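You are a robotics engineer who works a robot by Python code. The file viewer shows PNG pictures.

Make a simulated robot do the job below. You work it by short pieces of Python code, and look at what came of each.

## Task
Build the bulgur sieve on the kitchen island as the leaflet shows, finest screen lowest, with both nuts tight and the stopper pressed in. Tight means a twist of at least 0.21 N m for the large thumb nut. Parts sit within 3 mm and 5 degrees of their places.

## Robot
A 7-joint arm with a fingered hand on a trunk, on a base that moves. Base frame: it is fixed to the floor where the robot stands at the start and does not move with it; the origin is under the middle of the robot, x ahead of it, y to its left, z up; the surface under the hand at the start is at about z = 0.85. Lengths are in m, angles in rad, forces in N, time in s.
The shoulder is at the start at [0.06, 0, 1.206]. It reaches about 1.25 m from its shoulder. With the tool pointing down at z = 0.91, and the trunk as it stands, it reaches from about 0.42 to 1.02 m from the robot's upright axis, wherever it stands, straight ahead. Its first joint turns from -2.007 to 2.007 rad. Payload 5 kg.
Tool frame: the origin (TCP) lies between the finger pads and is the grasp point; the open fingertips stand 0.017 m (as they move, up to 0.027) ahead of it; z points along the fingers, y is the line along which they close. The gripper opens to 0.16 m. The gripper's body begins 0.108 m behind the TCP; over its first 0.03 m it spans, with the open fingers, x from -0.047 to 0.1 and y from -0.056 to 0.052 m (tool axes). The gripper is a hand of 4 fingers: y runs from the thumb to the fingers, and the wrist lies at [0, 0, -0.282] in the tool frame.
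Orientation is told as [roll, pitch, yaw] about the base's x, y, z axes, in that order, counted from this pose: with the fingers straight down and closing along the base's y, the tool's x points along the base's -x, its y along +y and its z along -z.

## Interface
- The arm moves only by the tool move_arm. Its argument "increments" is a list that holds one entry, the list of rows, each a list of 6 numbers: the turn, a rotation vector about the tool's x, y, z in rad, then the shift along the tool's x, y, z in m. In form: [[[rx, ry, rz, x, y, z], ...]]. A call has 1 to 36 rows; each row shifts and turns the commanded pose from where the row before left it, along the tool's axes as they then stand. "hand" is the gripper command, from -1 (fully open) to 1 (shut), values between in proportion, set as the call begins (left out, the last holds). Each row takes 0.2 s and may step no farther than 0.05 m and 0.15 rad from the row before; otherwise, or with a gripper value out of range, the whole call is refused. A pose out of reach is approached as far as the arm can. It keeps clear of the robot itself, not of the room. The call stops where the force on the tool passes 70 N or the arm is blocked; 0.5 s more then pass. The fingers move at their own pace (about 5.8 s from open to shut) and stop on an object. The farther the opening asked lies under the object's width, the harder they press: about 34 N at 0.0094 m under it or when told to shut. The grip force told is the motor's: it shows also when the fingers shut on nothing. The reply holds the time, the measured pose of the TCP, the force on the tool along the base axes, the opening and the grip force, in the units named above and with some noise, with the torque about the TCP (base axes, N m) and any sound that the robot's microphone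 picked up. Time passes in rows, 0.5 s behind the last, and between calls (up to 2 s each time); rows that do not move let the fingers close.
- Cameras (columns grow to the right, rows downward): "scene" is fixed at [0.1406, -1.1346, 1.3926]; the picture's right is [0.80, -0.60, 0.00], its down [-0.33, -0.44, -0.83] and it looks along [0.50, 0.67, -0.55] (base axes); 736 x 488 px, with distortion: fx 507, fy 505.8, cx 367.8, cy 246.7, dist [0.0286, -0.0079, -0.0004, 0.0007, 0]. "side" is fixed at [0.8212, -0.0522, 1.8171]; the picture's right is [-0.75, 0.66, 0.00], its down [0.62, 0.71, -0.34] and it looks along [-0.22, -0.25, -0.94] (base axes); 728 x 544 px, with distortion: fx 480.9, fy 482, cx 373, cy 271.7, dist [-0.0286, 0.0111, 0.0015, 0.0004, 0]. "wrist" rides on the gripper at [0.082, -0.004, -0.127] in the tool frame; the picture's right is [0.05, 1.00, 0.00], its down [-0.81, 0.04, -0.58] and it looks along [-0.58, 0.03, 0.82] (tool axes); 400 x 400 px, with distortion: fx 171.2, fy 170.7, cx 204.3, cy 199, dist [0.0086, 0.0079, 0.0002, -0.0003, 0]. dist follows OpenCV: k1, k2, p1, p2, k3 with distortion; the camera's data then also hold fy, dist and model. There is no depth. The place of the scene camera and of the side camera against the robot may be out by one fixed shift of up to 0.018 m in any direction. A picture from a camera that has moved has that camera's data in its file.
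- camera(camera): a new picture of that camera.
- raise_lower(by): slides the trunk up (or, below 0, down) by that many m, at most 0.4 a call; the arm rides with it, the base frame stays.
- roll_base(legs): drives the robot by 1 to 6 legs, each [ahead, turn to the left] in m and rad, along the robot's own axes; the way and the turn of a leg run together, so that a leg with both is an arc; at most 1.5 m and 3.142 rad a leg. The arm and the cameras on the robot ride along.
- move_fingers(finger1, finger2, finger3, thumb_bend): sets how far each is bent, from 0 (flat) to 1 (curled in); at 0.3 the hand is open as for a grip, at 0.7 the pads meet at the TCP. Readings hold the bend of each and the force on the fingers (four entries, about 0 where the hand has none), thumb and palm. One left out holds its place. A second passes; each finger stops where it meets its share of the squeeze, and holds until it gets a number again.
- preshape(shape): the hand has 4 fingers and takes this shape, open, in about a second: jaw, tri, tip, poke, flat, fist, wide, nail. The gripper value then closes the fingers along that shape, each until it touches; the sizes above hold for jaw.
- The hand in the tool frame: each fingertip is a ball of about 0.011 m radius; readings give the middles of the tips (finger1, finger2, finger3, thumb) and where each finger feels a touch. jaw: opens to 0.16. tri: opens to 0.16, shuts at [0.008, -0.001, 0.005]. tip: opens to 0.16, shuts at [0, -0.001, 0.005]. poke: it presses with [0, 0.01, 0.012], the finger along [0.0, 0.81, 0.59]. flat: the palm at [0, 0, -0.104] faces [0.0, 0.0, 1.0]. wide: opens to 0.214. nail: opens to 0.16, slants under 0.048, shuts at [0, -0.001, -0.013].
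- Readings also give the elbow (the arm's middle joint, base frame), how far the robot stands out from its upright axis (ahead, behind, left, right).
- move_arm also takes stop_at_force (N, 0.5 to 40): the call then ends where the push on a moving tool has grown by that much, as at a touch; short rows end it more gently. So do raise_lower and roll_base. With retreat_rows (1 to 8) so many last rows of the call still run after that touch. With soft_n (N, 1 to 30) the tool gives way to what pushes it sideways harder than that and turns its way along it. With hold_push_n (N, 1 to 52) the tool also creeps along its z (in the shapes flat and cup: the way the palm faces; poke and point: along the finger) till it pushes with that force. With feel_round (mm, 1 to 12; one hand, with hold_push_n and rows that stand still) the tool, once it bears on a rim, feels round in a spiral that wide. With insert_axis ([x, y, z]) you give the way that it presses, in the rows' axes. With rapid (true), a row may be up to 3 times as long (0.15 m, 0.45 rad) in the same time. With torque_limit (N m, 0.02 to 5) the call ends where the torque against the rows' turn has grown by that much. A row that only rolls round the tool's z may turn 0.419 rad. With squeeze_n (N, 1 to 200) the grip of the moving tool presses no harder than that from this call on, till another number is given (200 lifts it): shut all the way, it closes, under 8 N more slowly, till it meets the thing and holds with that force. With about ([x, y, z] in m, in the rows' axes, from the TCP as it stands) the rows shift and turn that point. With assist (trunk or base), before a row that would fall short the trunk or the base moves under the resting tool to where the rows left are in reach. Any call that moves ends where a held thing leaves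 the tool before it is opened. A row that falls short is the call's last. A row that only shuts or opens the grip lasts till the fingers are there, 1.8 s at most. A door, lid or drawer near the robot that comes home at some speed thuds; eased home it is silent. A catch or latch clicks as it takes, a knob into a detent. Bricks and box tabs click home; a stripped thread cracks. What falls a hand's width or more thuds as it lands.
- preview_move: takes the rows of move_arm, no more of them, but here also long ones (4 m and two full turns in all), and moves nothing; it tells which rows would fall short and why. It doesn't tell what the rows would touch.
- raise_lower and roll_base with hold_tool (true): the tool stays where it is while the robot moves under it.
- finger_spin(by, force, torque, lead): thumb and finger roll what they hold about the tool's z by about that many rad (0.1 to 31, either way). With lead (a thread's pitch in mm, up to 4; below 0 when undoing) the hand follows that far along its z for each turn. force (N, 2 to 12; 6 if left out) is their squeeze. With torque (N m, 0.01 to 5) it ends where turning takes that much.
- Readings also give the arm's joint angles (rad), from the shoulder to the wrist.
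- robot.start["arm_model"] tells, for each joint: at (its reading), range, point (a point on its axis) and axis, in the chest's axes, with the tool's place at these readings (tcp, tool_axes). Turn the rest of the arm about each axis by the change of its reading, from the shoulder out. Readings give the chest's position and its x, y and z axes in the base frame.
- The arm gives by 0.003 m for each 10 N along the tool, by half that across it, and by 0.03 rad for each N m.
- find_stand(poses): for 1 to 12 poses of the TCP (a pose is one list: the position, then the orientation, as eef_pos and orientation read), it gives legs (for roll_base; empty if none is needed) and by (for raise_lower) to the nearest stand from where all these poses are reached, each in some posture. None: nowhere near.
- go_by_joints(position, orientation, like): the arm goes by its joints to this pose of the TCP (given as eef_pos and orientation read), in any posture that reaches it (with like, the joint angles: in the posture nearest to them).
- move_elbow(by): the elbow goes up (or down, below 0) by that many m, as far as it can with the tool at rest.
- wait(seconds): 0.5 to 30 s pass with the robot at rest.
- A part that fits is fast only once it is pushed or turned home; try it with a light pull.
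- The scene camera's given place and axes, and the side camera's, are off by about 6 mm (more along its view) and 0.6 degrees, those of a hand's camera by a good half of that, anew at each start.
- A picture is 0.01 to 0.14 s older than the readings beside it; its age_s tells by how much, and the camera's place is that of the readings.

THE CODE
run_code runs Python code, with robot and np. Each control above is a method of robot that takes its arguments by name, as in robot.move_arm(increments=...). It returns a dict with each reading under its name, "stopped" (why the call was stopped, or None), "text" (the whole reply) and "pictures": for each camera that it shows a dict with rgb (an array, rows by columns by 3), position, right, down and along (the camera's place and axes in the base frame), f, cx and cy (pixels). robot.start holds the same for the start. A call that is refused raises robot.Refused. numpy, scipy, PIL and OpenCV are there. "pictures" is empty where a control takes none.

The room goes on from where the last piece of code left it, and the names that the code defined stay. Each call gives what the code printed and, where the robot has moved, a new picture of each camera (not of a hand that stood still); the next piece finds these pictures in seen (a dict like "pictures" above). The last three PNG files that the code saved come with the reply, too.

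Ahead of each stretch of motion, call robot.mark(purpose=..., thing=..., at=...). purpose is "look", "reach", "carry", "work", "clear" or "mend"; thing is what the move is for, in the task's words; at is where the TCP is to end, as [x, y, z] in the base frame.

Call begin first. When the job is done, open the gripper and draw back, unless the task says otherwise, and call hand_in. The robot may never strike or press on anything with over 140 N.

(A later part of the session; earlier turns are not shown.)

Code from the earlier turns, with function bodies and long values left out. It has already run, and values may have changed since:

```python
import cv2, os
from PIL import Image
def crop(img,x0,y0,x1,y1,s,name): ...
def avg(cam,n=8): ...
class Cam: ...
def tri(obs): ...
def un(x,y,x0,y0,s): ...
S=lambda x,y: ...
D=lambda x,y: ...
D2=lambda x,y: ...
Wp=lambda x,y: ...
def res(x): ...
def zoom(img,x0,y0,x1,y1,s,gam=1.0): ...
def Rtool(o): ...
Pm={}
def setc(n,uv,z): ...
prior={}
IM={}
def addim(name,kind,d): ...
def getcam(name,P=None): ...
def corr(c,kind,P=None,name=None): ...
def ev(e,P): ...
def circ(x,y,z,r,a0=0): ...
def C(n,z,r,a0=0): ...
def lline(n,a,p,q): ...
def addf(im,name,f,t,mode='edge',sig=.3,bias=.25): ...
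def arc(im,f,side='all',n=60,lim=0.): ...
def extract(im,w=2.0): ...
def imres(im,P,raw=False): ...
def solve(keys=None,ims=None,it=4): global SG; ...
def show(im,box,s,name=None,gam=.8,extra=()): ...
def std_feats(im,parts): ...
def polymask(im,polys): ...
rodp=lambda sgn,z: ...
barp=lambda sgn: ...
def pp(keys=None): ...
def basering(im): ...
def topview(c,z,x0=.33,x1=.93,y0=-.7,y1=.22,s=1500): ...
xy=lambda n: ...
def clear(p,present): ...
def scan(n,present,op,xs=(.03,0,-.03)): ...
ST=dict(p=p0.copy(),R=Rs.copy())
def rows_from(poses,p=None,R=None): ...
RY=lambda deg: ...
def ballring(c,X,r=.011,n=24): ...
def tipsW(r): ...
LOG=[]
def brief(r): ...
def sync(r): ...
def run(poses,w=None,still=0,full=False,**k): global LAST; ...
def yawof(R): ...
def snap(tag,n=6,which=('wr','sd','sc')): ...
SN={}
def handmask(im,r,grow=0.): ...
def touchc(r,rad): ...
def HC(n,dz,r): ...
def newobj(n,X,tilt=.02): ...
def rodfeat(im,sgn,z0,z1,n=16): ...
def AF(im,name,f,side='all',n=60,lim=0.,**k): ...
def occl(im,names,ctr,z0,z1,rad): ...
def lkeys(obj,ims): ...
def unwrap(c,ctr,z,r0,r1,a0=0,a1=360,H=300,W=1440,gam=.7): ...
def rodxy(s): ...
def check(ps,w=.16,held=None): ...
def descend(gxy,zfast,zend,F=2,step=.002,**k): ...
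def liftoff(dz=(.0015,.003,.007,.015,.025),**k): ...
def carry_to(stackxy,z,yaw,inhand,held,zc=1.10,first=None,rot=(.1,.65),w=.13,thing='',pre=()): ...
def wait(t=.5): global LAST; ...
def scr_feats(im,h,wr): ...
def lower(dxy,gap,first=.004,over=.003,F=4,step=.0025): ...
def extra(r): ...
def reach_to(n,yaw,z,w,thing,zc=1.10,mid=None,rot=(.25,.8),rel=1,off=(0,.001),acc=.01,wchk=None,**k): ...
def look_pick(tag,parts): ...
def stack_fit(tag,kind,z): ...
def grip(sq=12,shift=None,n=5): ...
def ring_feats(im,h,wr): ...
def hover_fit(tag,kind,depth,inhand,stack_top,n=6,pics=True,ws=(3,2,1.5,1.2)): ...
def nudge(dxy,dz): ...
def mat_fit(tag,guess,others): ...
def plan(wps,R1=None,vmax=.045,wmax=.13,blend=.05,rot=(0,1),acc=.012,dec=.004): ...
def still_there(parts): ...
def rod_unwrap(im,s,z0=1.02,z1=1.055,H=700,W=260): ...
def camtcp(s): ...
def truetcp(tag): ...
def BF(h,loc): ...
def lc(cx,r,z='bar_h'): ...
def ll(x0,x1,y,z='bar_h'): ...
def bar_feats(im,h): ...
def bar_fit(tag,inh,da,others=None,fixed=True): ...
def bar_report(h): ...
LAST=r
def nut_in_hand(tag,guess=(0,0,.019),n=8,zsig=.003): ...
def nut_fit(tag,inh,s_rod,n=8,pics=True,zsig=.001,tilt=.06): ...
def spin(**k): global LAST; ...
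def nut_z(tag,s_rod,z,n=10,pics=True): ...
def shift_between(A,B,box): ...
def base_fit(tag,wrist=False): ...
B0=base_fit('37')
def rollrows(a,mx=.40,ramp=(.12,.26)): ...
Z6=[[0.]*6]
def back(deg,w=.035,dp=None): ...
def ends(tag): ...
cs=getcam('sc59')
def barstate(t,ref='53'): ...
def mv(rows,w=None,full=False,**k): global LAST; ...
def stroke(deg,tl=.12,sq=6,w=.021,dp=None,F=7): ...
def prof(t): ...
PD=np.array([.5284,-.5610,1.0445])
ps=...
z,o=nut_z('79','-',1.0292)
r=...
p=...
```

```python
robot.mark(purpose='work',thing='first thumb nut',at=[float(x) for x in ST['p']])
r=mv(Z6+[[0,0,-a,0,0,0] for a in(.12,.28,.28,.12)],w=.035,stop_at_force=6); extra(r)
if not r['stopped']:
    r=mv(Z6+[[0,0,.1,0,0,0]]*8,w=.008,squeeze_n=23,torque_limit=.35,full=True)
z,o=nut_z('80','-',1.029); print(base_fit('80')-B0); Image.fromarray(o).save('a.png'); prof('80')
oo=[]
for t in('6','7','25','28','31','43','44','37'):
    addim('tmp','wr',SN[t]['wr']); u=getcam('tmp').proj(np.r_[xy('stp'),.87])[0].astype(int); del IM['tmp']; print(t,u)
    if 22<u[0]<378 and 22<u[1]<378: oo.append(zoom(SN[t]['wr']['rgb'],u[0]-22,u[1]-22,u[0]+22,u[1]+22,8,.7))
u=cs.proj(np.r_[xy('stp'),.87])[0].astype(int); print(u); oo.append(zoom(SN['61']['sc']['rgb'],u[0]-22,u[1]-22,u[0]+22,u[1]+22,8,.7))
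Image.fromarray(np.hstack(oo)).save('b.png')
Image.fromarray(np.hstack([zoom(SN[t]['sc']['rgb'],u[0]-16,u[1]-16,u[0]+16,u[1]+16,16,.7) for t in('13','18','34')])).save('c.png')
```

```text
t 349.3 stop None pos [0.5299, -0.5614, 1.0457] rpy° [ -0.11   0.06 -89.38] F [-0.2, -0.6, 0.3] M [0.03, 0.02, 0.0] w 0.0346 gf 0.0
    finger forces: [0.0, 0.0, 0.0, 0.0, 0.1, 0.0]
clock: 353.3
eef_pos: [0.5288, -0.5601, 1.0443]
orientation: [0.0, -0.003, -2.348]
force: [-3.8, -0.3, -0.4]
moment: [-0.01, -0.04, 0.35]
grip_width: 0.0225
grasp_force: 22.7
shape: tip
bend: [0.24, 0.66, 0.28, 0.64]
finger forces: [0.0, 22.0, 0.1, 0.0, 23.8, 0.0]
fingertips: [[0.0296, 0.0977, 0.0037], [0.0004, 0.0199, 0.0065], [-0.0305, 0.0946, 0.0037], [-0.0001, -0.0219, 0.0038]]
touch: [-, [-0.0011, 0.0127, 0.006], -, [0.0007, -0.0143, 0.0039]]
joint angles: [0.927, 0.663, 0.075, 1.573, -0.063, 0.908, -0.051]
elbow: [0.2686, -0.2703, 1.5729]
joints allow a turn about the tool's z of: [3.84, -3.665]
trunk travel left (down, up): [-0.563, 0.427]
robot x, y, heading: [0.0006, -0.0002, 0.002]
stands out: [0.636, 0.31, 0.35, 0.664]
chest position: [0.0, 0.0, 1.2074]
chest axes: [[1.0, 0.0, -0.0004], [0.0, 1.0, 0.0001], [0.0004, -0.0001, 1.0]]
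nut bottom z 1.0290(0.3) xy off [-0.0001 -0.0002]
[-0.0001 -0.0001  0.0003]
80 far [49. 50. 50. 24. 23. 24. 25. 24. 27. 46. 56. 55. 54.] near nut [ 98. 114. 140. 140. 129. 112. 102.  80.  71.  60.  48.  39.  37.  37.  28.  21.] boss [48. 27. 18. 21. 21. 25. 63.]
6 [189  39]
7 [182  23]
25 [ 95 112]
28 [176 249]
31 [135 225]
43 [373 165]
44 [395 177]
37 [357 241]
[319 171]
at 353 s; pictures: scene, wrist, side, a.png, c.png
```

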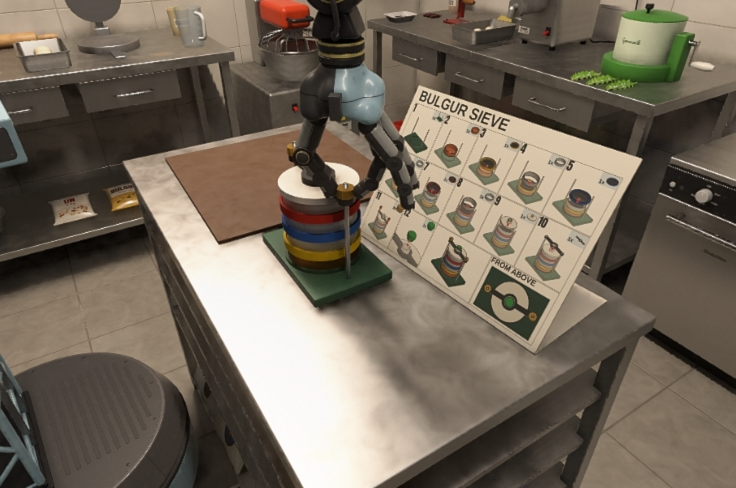

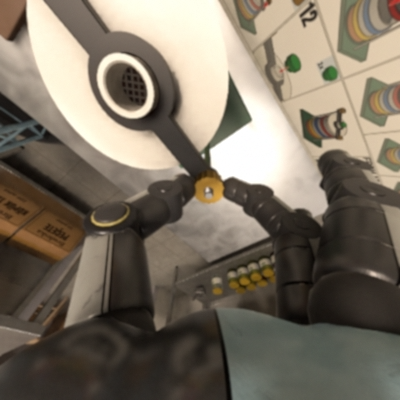

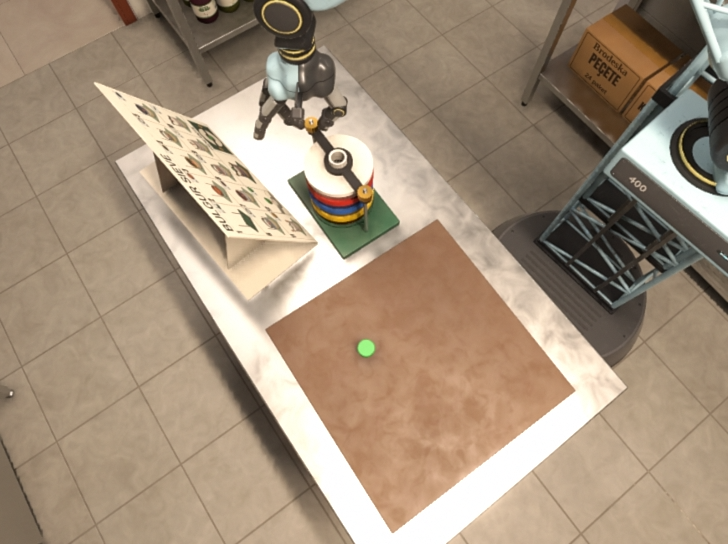

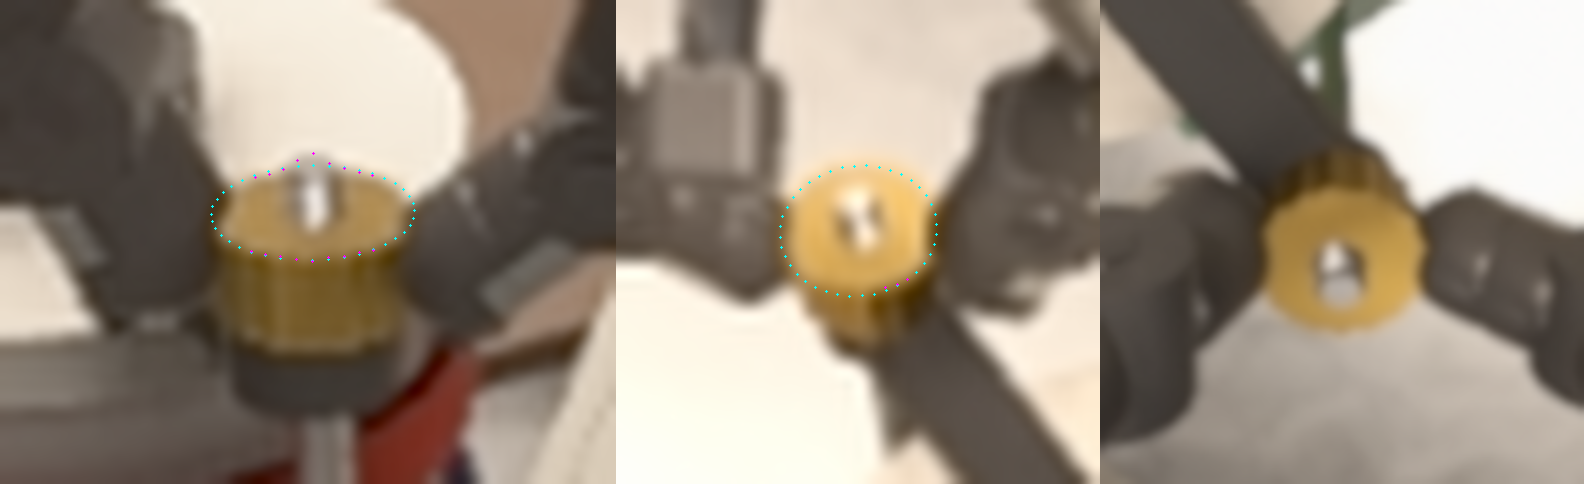

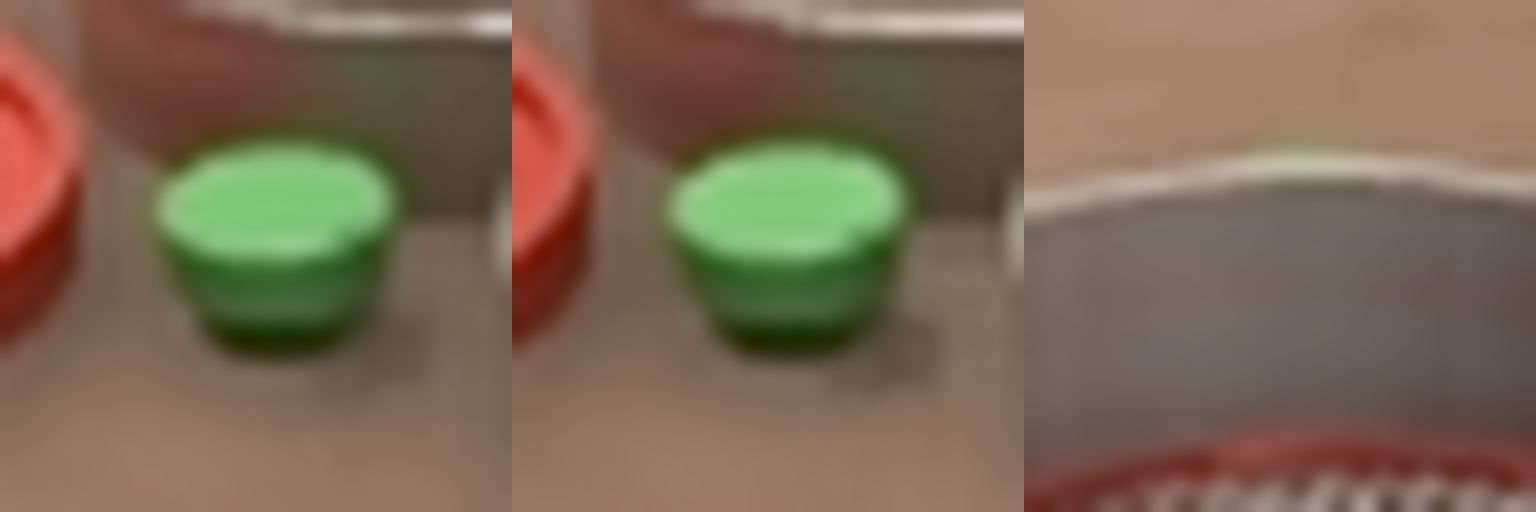

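```python
Image.fromarray(np.vstack([np.hstack(oo[:4]),np.hstack(oo[4:8])])).save('a.png')
Image.fromarray(np.hstack([zoom(SN['80']['wr']['rgb'],270,30,350,110,10,.8),zoom(SN['61']['sc']['rgb'],425,225,490,290,12,.8)[:780].repeat(1,0)[np.minimum(np.arange(800),779)]])).save('b.png')
```

```text
at 353 s; pictures: a.png, b.png
```

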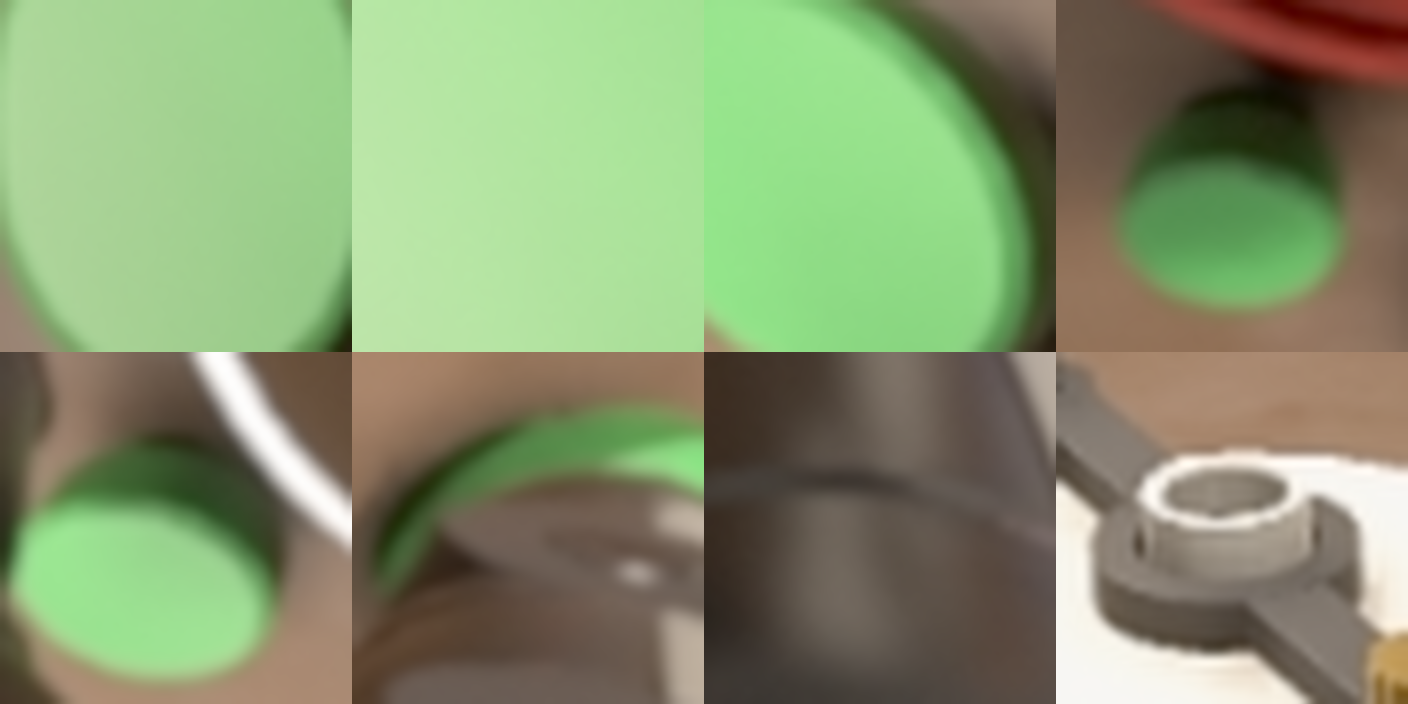

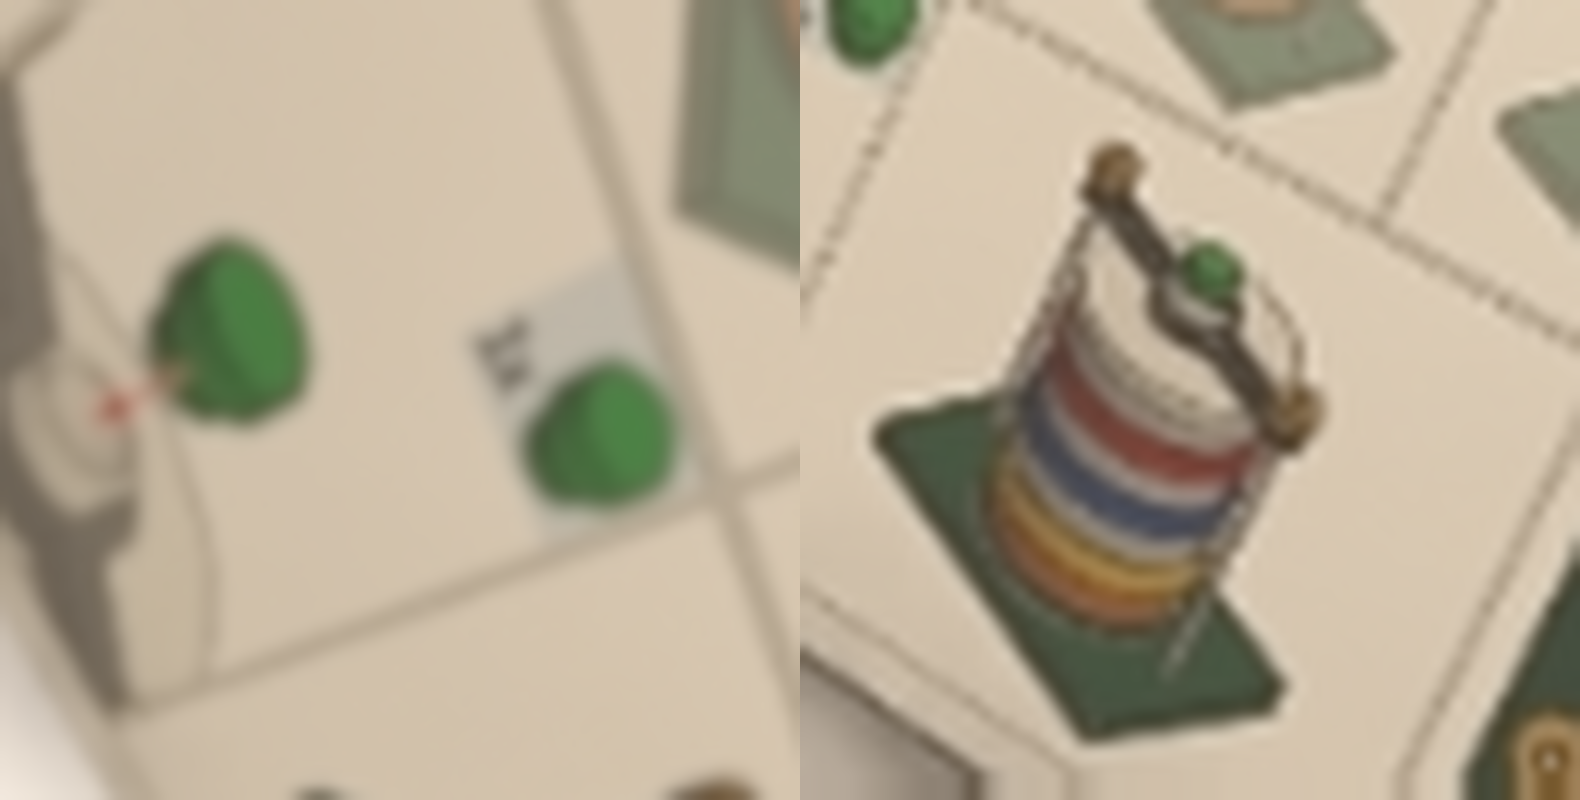

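```python
R1=RY(-100); g=np.r_[xy('stp'),.904]+R1@[0,.001,0]+[.0008,.0012,0]; p=ST['p'].copy()
ps=[(p,ST['R'])]+plan([(p[0],p[1],1.105),(.58,-.36,1.105),(g[0],g[1],.98),g],R1,blend=[.03,.08,.045],rot=(.15,.7),acc=.01)
check(ps,.23)
if check(ps,.047)>.01:
    robot.mark(purpose='reach',thing='stopper',at=[float(x) for x in g])
    r=run(ps,w=.047); extra(r); print('err',np.array(r['eef_pos'])-g)
    snap('81',10); look_pick('81',['stp']); T=truetcp('81'); Rt=Rtool(r['orientation']); v=Rt.T@(np.r_[xy('stp'),.8596+Pm['stp_h']]-T); print('true tcp',T,'stopper top in tool',v)
    k81=stack_fit('81','lid',1.0062)
    z1,o1=nut_z('81b','-',1.029); z2,o2=nut_z('81c','+',1.0286); Image.fromarray(np.vstack([o1[:,:1100],o2[:,:1100]])).save('c.png')
```

```text
rows 23 clear rods (np.float64(0.084), 0) leaflet (np.float64(0.045), 10)
rows 23 clear rods (np.float64(0.016), 0) leaflet (np.float64(0.119), 11)
t 359.4 stop None pos [0.7165, -0.1846, 0.9046] rpy° [ -0.17  -0.11 -99.92] F [0.1, -0.9, -0.6] M [0.01, -0.02, 0.01] w 0.048 gf 0.0
    finger forces: [0.0, 0.0, 0.0, 0.0, 0.0, 0.0]
err [-0.0018  0.0017  0.0006]
w81_e0=-0.0005(0.2)  w81_e1=-0.0002(0.5)  w81_e2=0.0001(0.8)  w81_e3=-0.0000(1.0)  w81_e4=0.0001(1.0)  w81_e5=-0.0000(1.0)
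true tcp [ 0.7166 -0.1858  0.9041] stopper top in tool [-0.0015  0.0003  0.0241]
k81x=0.5381(0.2)  k81y=-0.4704(0.2)  k81z=1.0060(0.2)  k81tx=-0.0017(5.0)  k81ty=-0.0016(6.0)
(np.float64(4.4884403028061675), 108) stack part offset [-0.0004  0.0001]
nut bottom z 1.0292(0.2) xy off [-0.0006 -0.0002]
nut bottom z 1.0289(0.3) xy off [-0.0003  0.0002]
at 359 s; pictures: scene, wrist, side, a.png, b.png, c.png
```

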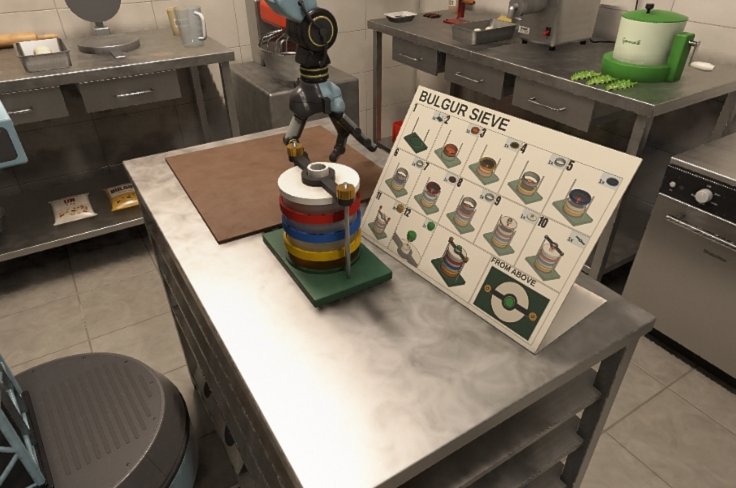

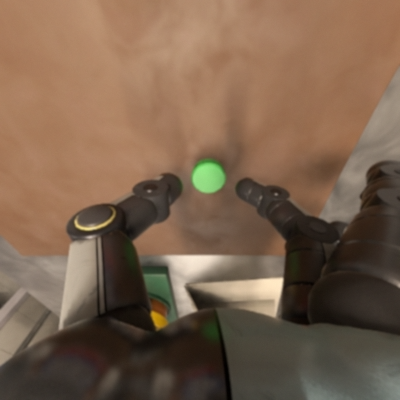

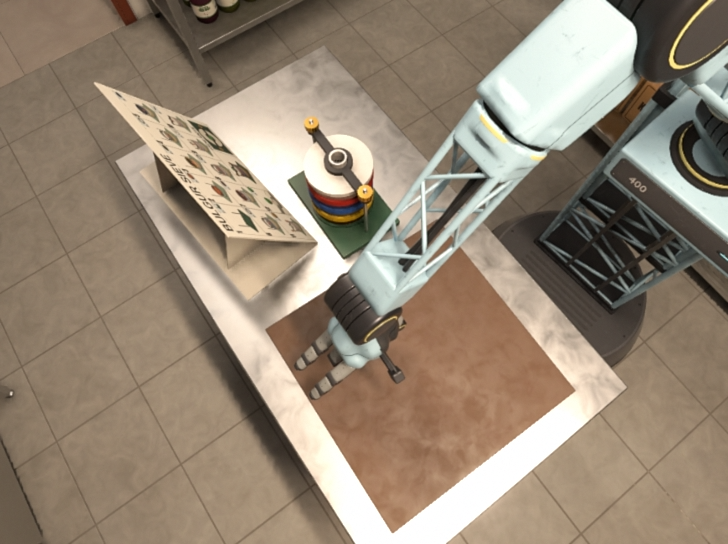

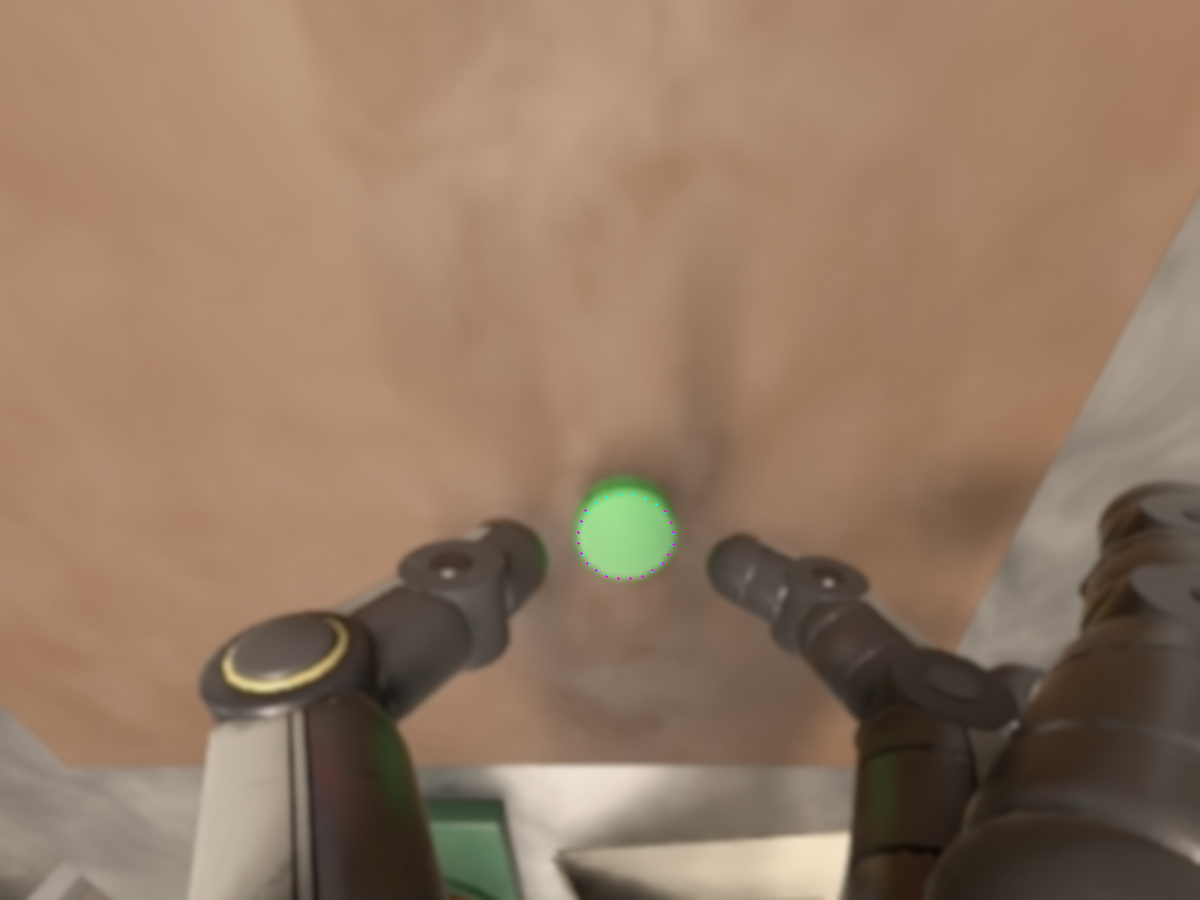

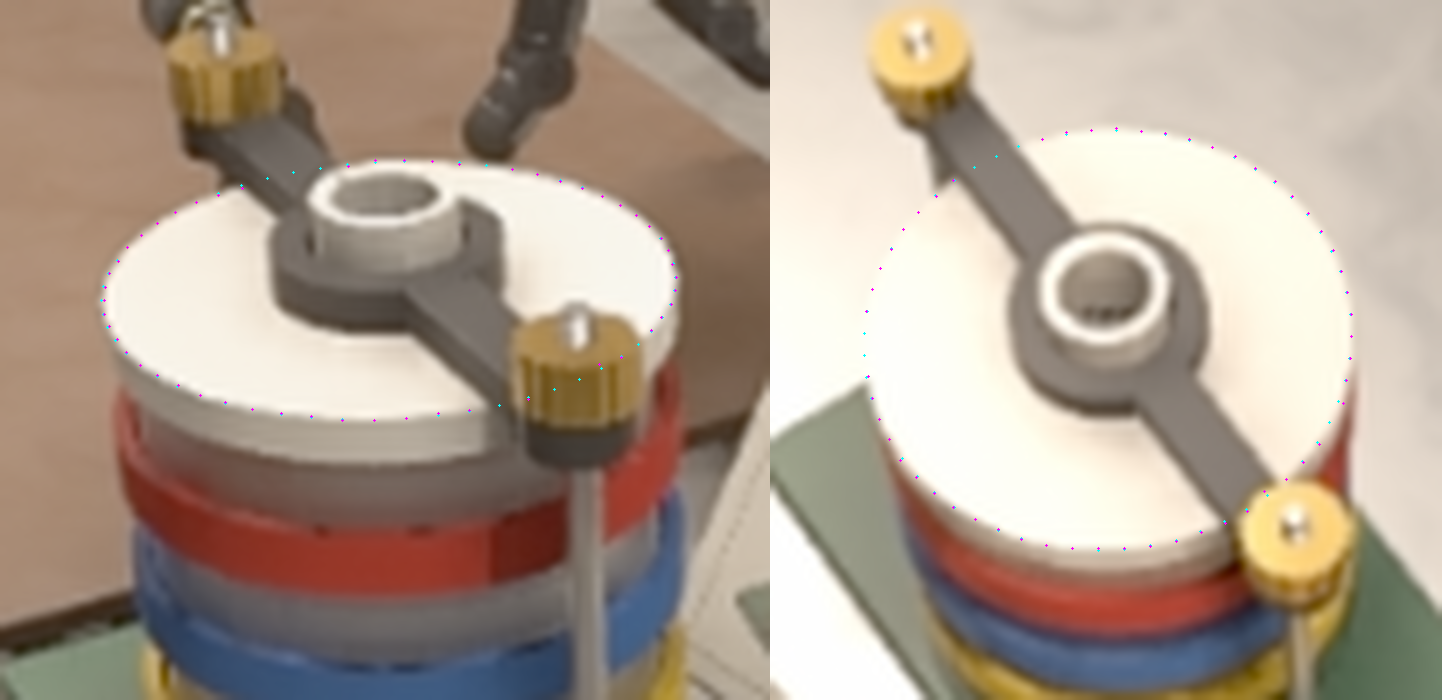

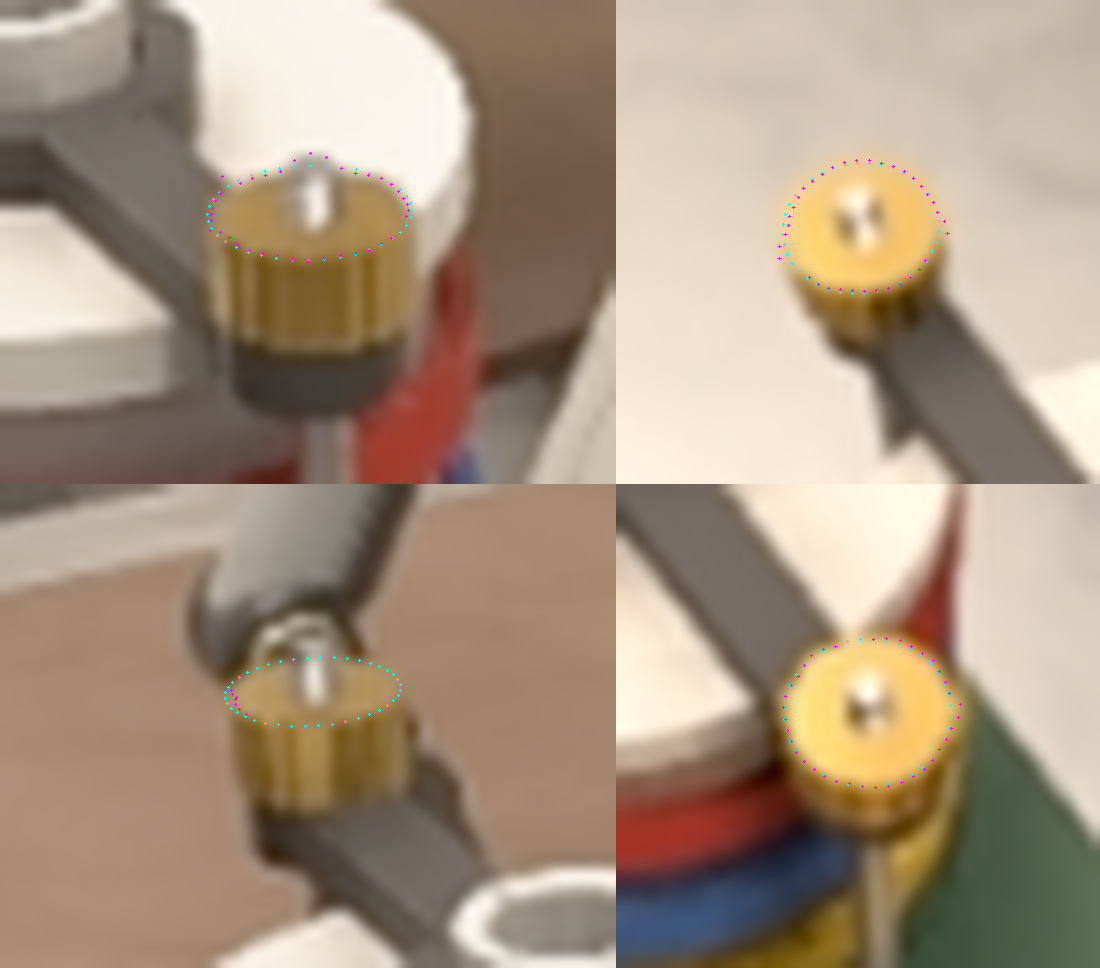

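```python
from scipy.optimize import least_squares
from scipy.ndimage import gaussian_filter
def stp_rings(X,q,tilt=(0,0),n=48):
    rh,H,hh,rp,rt,hc=q; t=np.linspace(0,2*np.pi,n,endpoint=False); a,b=tilt
    def ring(r,h):
        x=r*np.cos(t); y=r*np.sin(t); return np.c_[X[0]+x+a*h,X[1]+y+b*h,X[2]+h-a*x-b*y]
    return [np.vstack([ring(rh,H-.0005),ring(rh-.0005,H),ring(rh,H-hh)]),np.vstack([ring(rp,H-hh),ring(rp,hc),ring(rt,0)])]
def silh(cam,X,q,box,tilt=(0,0),blur=.7,S=8):
    x0,y0,x1,y1=box; m=np.zeros(((y1-y0)*S,(x1-x0)*S),np.uint8)
    for P in stp_rings(X,q,tilt):
        u=(cam.proj(P)-[x0,y0]+.5)*S-.5; hull=cv2.convexHull(np.round(u*16).astype(np.int32)); cv2.fillConvexPoly(m,hull,255,cv2.LINE_AA,4)
    return gaussian_filter(cv2.resize(m.astype(np.float32)/255,(x1-x0,y1-y0),interpolation=cv2.INTER_AREA),blur)
q0=[.0162,.0204,.008,.0127,.0105,.004]; X0=np.r_[xy('stp'),.8596]; oo=[]
for t,k,h in(('81','wr',24),('28','wr',24),('31','wr',24),('13','sc',12),('65','wr',12),('80','sd',12)):
    addim('tmp',k,SN[t][k]); cam=getcam('w81' if t=='81' else 'tmp'); u=cam.proj(X0+[0,0,.014])[0].astype(int); del IM['tmp']; box=(u[0]-h,u[1]-h,u[0]+h,u[1]+h); Z=240//h
    I=zoom(SN[t][k]['rgb'],*box,Z,.7).copy()
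    for P in stp_rings(X0,q0,n=24):
        for x in (cam.proj(P)-box[:2]+.5)*Z: cv2.circle(I,(int(x[0]),int(x[1])),1,(255,0,255),-1)
    oo.append(I)
Image.fromarray(np.vstack([np.hstack(oo[:3]),np.hstack(oo[3:])])).save('a.png')
```

```text
at 359 s; pictures: a.png
```

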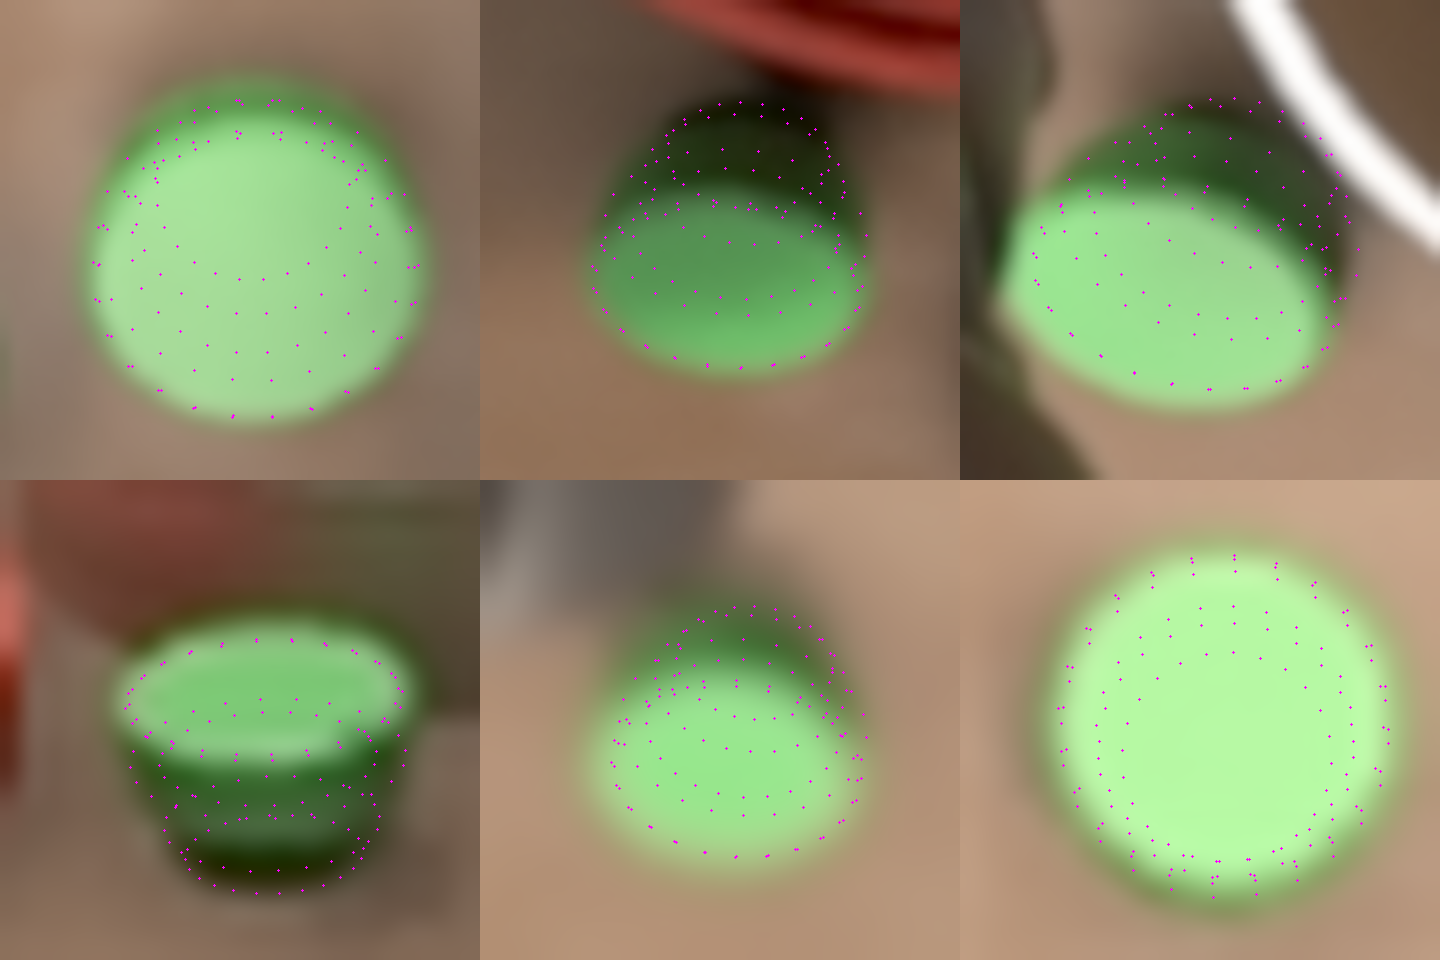

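```python
Pm.update(stp_r=.017,stp_hb=.009,plug_r=.0122); prior['plug_r']=(.0122,.0006); prior['stp_r']=(.017,.001); prior['stp_hb']=(.009,.003); prior['stp_h']=(.0205,.001)
ims=[]
for t,k in(('81','wr'),('28','wr'),('31','wr'),('74','wr'),('13','sc'),('80','sd')):
    im='w81' if t=='81' else 'q'+t; addim(im,k,SN[t][k]); handmask(im,SN[t]['r'],-.004); ims.append(im)
    if k=='wr':
        for j in range(3): prior[im+'_e%d'%j]=(0,.001); Pm[im+'_e%d'%j]=0
    AF(im,'T',C('stp','zm+stp_h','stp_r'),n=36,bias=.3)
    if k!='sd': AF(im,'B',C('stp','zm+stp_hb','stp_r'),'near',40,.4,sig=.5,bias=.3)
    if t in('28','13'): AF(im,'P',C('stp','zm','plug_r'),'near',30,.4,sig=.6,bias=.4)
ks=['stpx','stpy','stp_r','stp_h','stp_hb','plug_r']
for ww in(3,2,1.5):
    for im in ims: extract(im,ww if IM[im]['kind']=='wr' else 1.3)
    c=solve(ks+lkeys([],ims),ims,it=2)
pp(ks+lkeys([],['w81'])); print(c); oo=[]
for im in ims:
    h=24 if IM[im]['kind']=='wr' else 12; u=getcam(im).proj(X0+[0,0,.014])[0].astype(int); u[0]=min(u[0],399-h) if h==24 else u[0]; oo.append(show(im,(u[0]-h,u[1]-h,u[0]+h,u[1]+h),240//h,gam=.7))
Image.fromarray(np.vstack([np.hstack(oo[:3]),np.hstack(oo[3:])])).save('a.png')
T=truetcp('81'); Rt=Rtool(LAST['orientation']); v=Rt.T@(np.r_[xy('stp'),Pm['zm']+Pm['stp_h']]-T); print('true tcp',T,'stopper top in tool',v,Pm['zm'],ST['p'],LAST['eef_pos'])
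```

```text
stpx=0.7164(0.2)  stpy=-0.1873(0.2)  stp_r=0.0164(0.2)  stp_h=0.0204(0.2)  stp_hb=0.0056(0.5)  plug_r=0.0120(0.5)  w81_e0=-0.0005(0.3)  w81_e1=-0.0005(0.5)  w81_e2=0.0005(0.9)  w81_e3=-0.0001(1.0)  w81_e4=0.0001(1.0)  w81_e5=-0.0000(1.0)
(np.float64(53.732844290557324), 265)
true tcp [ 0.7166 -0.1861  0.9045] stopper top in tool [-0.0011  0.0001  0.0243] 0.8598492524036279 [ 0.7183 -0.1863  0.904 ] [0.7165, -0.1846, 0.9046]
at 359 s; pictures: a.png
```

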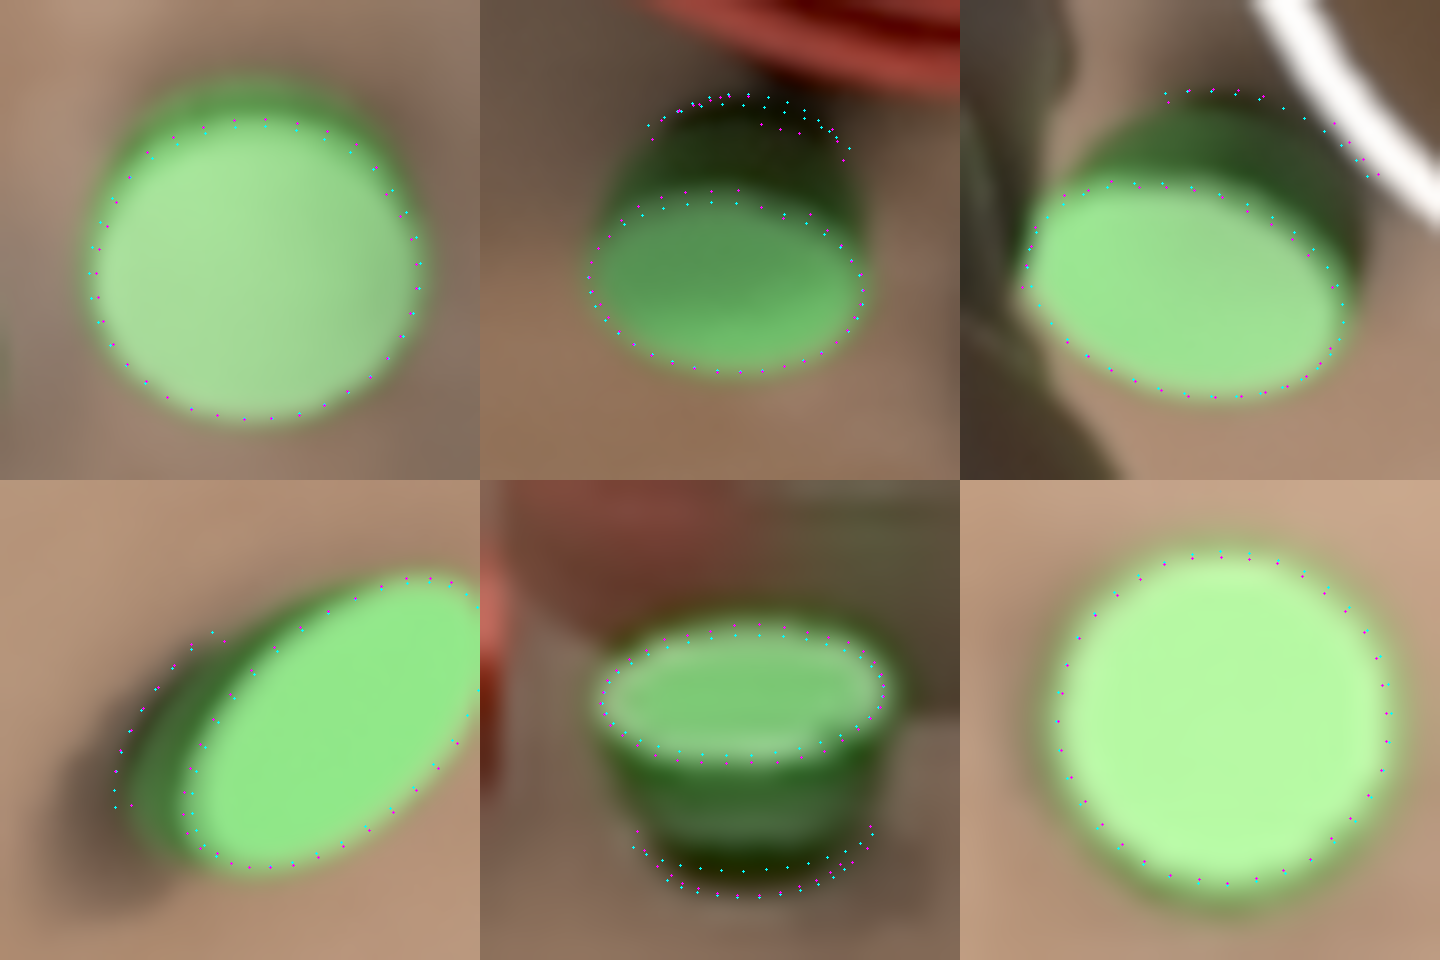

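```python
p=ST['p'].copy(); g=np.r_[p[:2]+[0,-.0006],.8818]
robot.mark(purpose='reach',thing='stopper',at=[float(x) for x in g])
r=run([(p+(g-p)*[min(1,2*u),min(1,2*u),u],ST['R']) for u in(.2,.5,.78,.94,1)]); extra(r)
def stp_look(tag):
    snap(tag,8); im='w'+tag; addim(im,'wr',SN[tag]['wr']); handmask(im,SN[tag]['r'],-.004); AF(im,'T',C('stp','zm+stp_h','stp_r'),n=36,bias=.3)
    for j in range(3): prior[im+'_e%d'%j]=(0,.001)
    for w in(3,2,1.5): extract(im,w); solve(lkeys([],[im]),[im],it=2)
    T=truetcp(tag); Rt=Rtool(LAST['orientation']); v=Rt.T@(np.r_[xy('stp'),Pm['zm']+Pm['stp_h']]-T); print('true tcp',T,'stopper top in tool',v); show(im,(150,130,270,250),7,'a.png'); return v
v=stp_look('82')
```

```text
t 360.8 stop None pos [0.7165, -0.1858, 0.8822] rpy° [ -0.17  -0.11 -99.92] F [0.3, -0.4, -0.3] M [-0.02, 0.0, 0.03] w 0.048 gf 0.0
    finger forces: [0.1, 0.0, 0.0, 0.1, 0.0, 0.0]
true tcp [ 0.7167 -0.187   0.8826] stopper top in tool [-0.0003 -0.0002  0.0024]
at 361 s; pictures: scene, wrist, side, a.png
```

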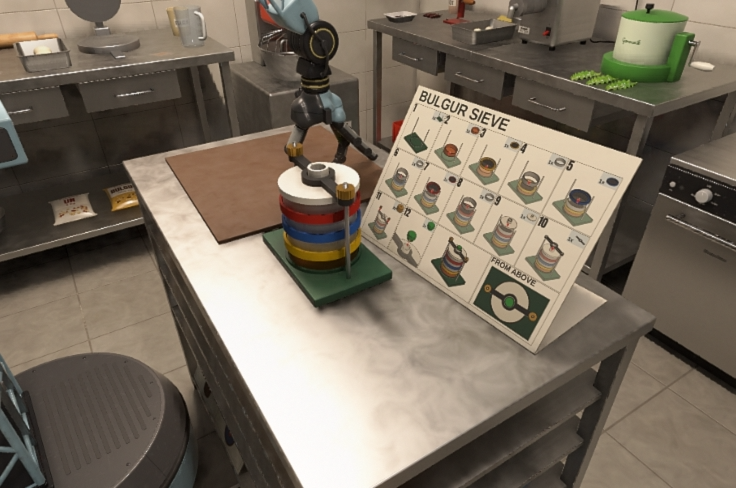

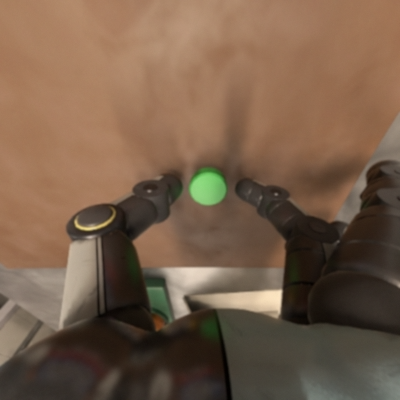

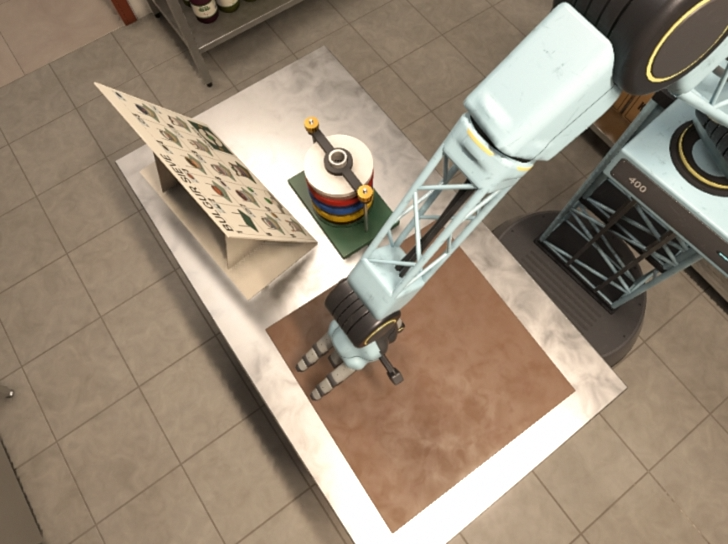

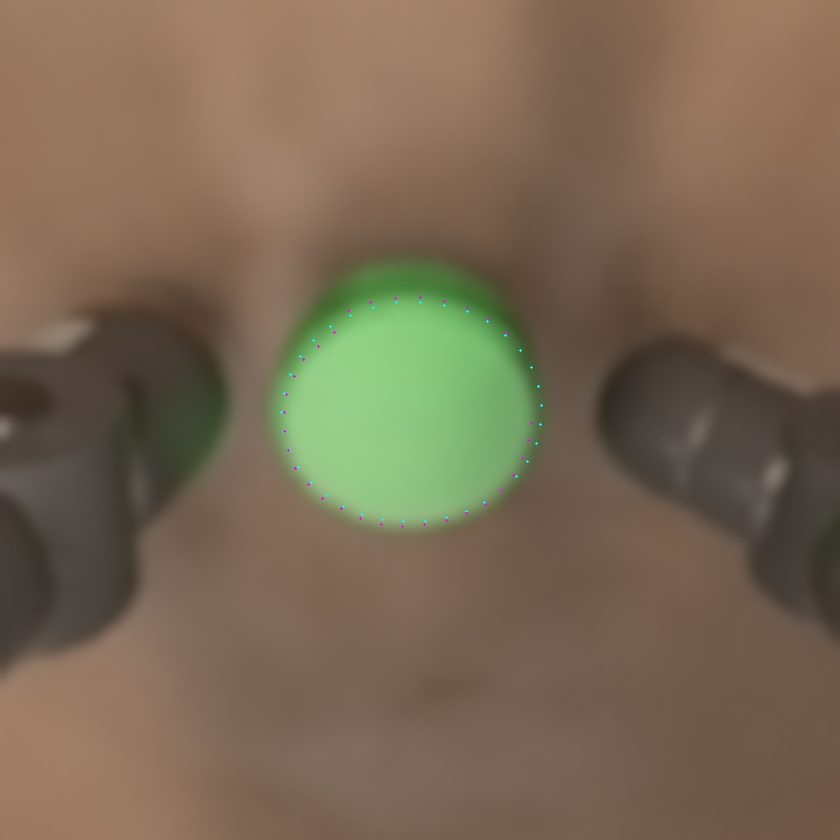

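```python
def stp_in_hand(tag,guess=(0,-.0008,.0228),zsig=.002):
    s=snap(tag,8); im='w'+tag; addim(im,'wr',s['wr']); Rt=Rtool(s['r']['orientation']); h='s'+tag
    newobj(h,truetcp(tag)+Rt@np.array(guess),.06); prior[h+'z']=(Pm[h+'z'],zsig)
    f=HC(h,'stp_h','stp_r'); t=arc(im,f,'all',40); ta=np.arctan2(Rt[1,0],Rt[0,0]); addf(im,'T',f,t[abs(np.sin(t-ta))<.97],bias=.3)
    for w in(3,2,1.5): extract(im,w); c=solve(lkeys([h],[]),[im],it=2)
    pp(lkeys([h],[])); v=Rt.T@(np.r_[xy(h),Pm[h+'z']]-truetcp(tag)); top=Rt.T@(HC(h,'stp_h',0)(Pm,np.zeros(1))[0]-truetcp(tag)); print(c,'bottom in hand',v,'top',top); return v,top
NK=np.r_[xy(k81),Pm[k81+'z']+Pm['neck_h']]; R1=RY(-100); tgt=NK+[0,0,.008+.0228]+R1@np.array([0,.0008,0])+[.0005,.0012,0]
robot.mark(purpose='carry',thing='stopper',at=[float(tgt[0]),float(tgt[1]),1.058])
r=run([],w=0,still=1,squeeze_n=8); extra(r)
if .024<r['grip_width']<.035 and r['grasp_force']>4:
    r=liftoff(); extra(r)
    v,top=stp_in_hand('83'); show('w83',(150,130,270,250),6,'c.png')
    if .024<r['grip_width']<.035 and abs(top[0])<.003 and abs(top[2]-.0024)<.004:
        p=ST['p']; ps=plan([(p[0],p[1],.99),(.60,-.345,1.105),(tgt[0],tgt[1],1.105),tgt],R1,blend=[.05,.07,.025])
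        check(ps,.19)
        if check(ps,.03,held=(.017,.024))>.008:
            r=run(ps,full=True); s=snap('84',10)
            Image.fromarray(np.hstack([zoom(s['sc']['rgb'],288,130,348,190,13,.7),zoom(s['sd']['rgb'],308,120,368,180,13,.8)])).save('b.png')
```

```text
t 362.5 stop None pos [0.7165, -0.1858, 0.8824] rpy° [ -0.17  -0.11 -99.92] F [0.6, -0.7, -0.3] M [0.02, 0.01, 0.03] w 0.0298 gf 7.6
    mean force: [-0.08, -0.09, -0.05]
    finger forces: [0.0, 6.4, 0.0, 0.0, 6.4, 0.0]
    touch: [-, [0.0014, 0.0155, 0.0073], -, [-0.0013, -0.0169, 0.005]]
t 364.0 stop None pos [0.7181, -0.1865, 0.9064] rpy° [ -0.17  -0.11 -99.92] F [-0.2, -0.6, 0.1] M [0.02, -0.01, 0.0] w 0.0294 gf 8.4
    finger forces: [0.0, 6.5, 0.0, 0.0, 6.6, 0.0]
    touch: [-, [0.0018, 0.0163, 0.0068], -, [-0.0011, -0.0168, 0.0059]]
s83x=0.7159(0.5)  s83y=-0.1889(1.2)  s83z=0.8837(1.6)  s83tx=0.0257(24.7)  s83ty=0.0663(26.4)
(np.float64(3.1865295015544683), 32) bottom in hand [-0.0018 -0.0006  0.0232] top [-0.0004 -0.0003  0.0029]
rows 18 clear rods (np.float64(0.066), 8) leaflet (np.float64(0.063), 8)
rows 18 clear rods (np.float64(0.032), 9) leaflet (np.float64(0.124), 7)
clock: 367.8
eef_pos: [0.5387, -0.4688, 1.0693]
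orientation: [-0.003, -0.002, -1.744]
force: [-1.0, 0.2, 0.5]
moment: [0.0, 0.01, 0.0]
grip_width: 0.0294
grasp_force: 8.4
shape: tip
bend: [0.27, 0.64, 0.27, 0.62]
finger forces: [0.0, 6.5, 0.1, 0.0, 6.6, 0.0]
fingertips: [[0.03, 0.0955, 0.0034], [0.0002, 0.0237, 0.0059], [-0.0302, 0.0938, 0.0049], [-0.0001, -0.0266, 0.0029]]
touch: [-, [0.0005, 0.0156, 0.0068], -, [-0.0008, -0.0177, 0.0052]]
joint angles: [0.929, 0.541, 0.204, 1.74, -0.138, 0.876, -0.49]
elbow: [0.2427, -0.2301, 1.6143]
joints allow a turn about the tool's z of: [4.363, -3.142]
trunk travel left (down, up): [-0.563, 0.427]
robot x, y, heading: [0.0006, -0.0002, 0.002]
stands out: [0.651, 0.31, 0.35, 0.536]
chest position: [-0.0006, 0.0009, 1.2069]
chest axes: [[1.0, 0.0, -0.0001], [0.0, 1.0, 0.0002], [0.0001, -0.0002, 1.0]]
at 368 s; pictures: scene, wrist, side, c.png, b.png
```

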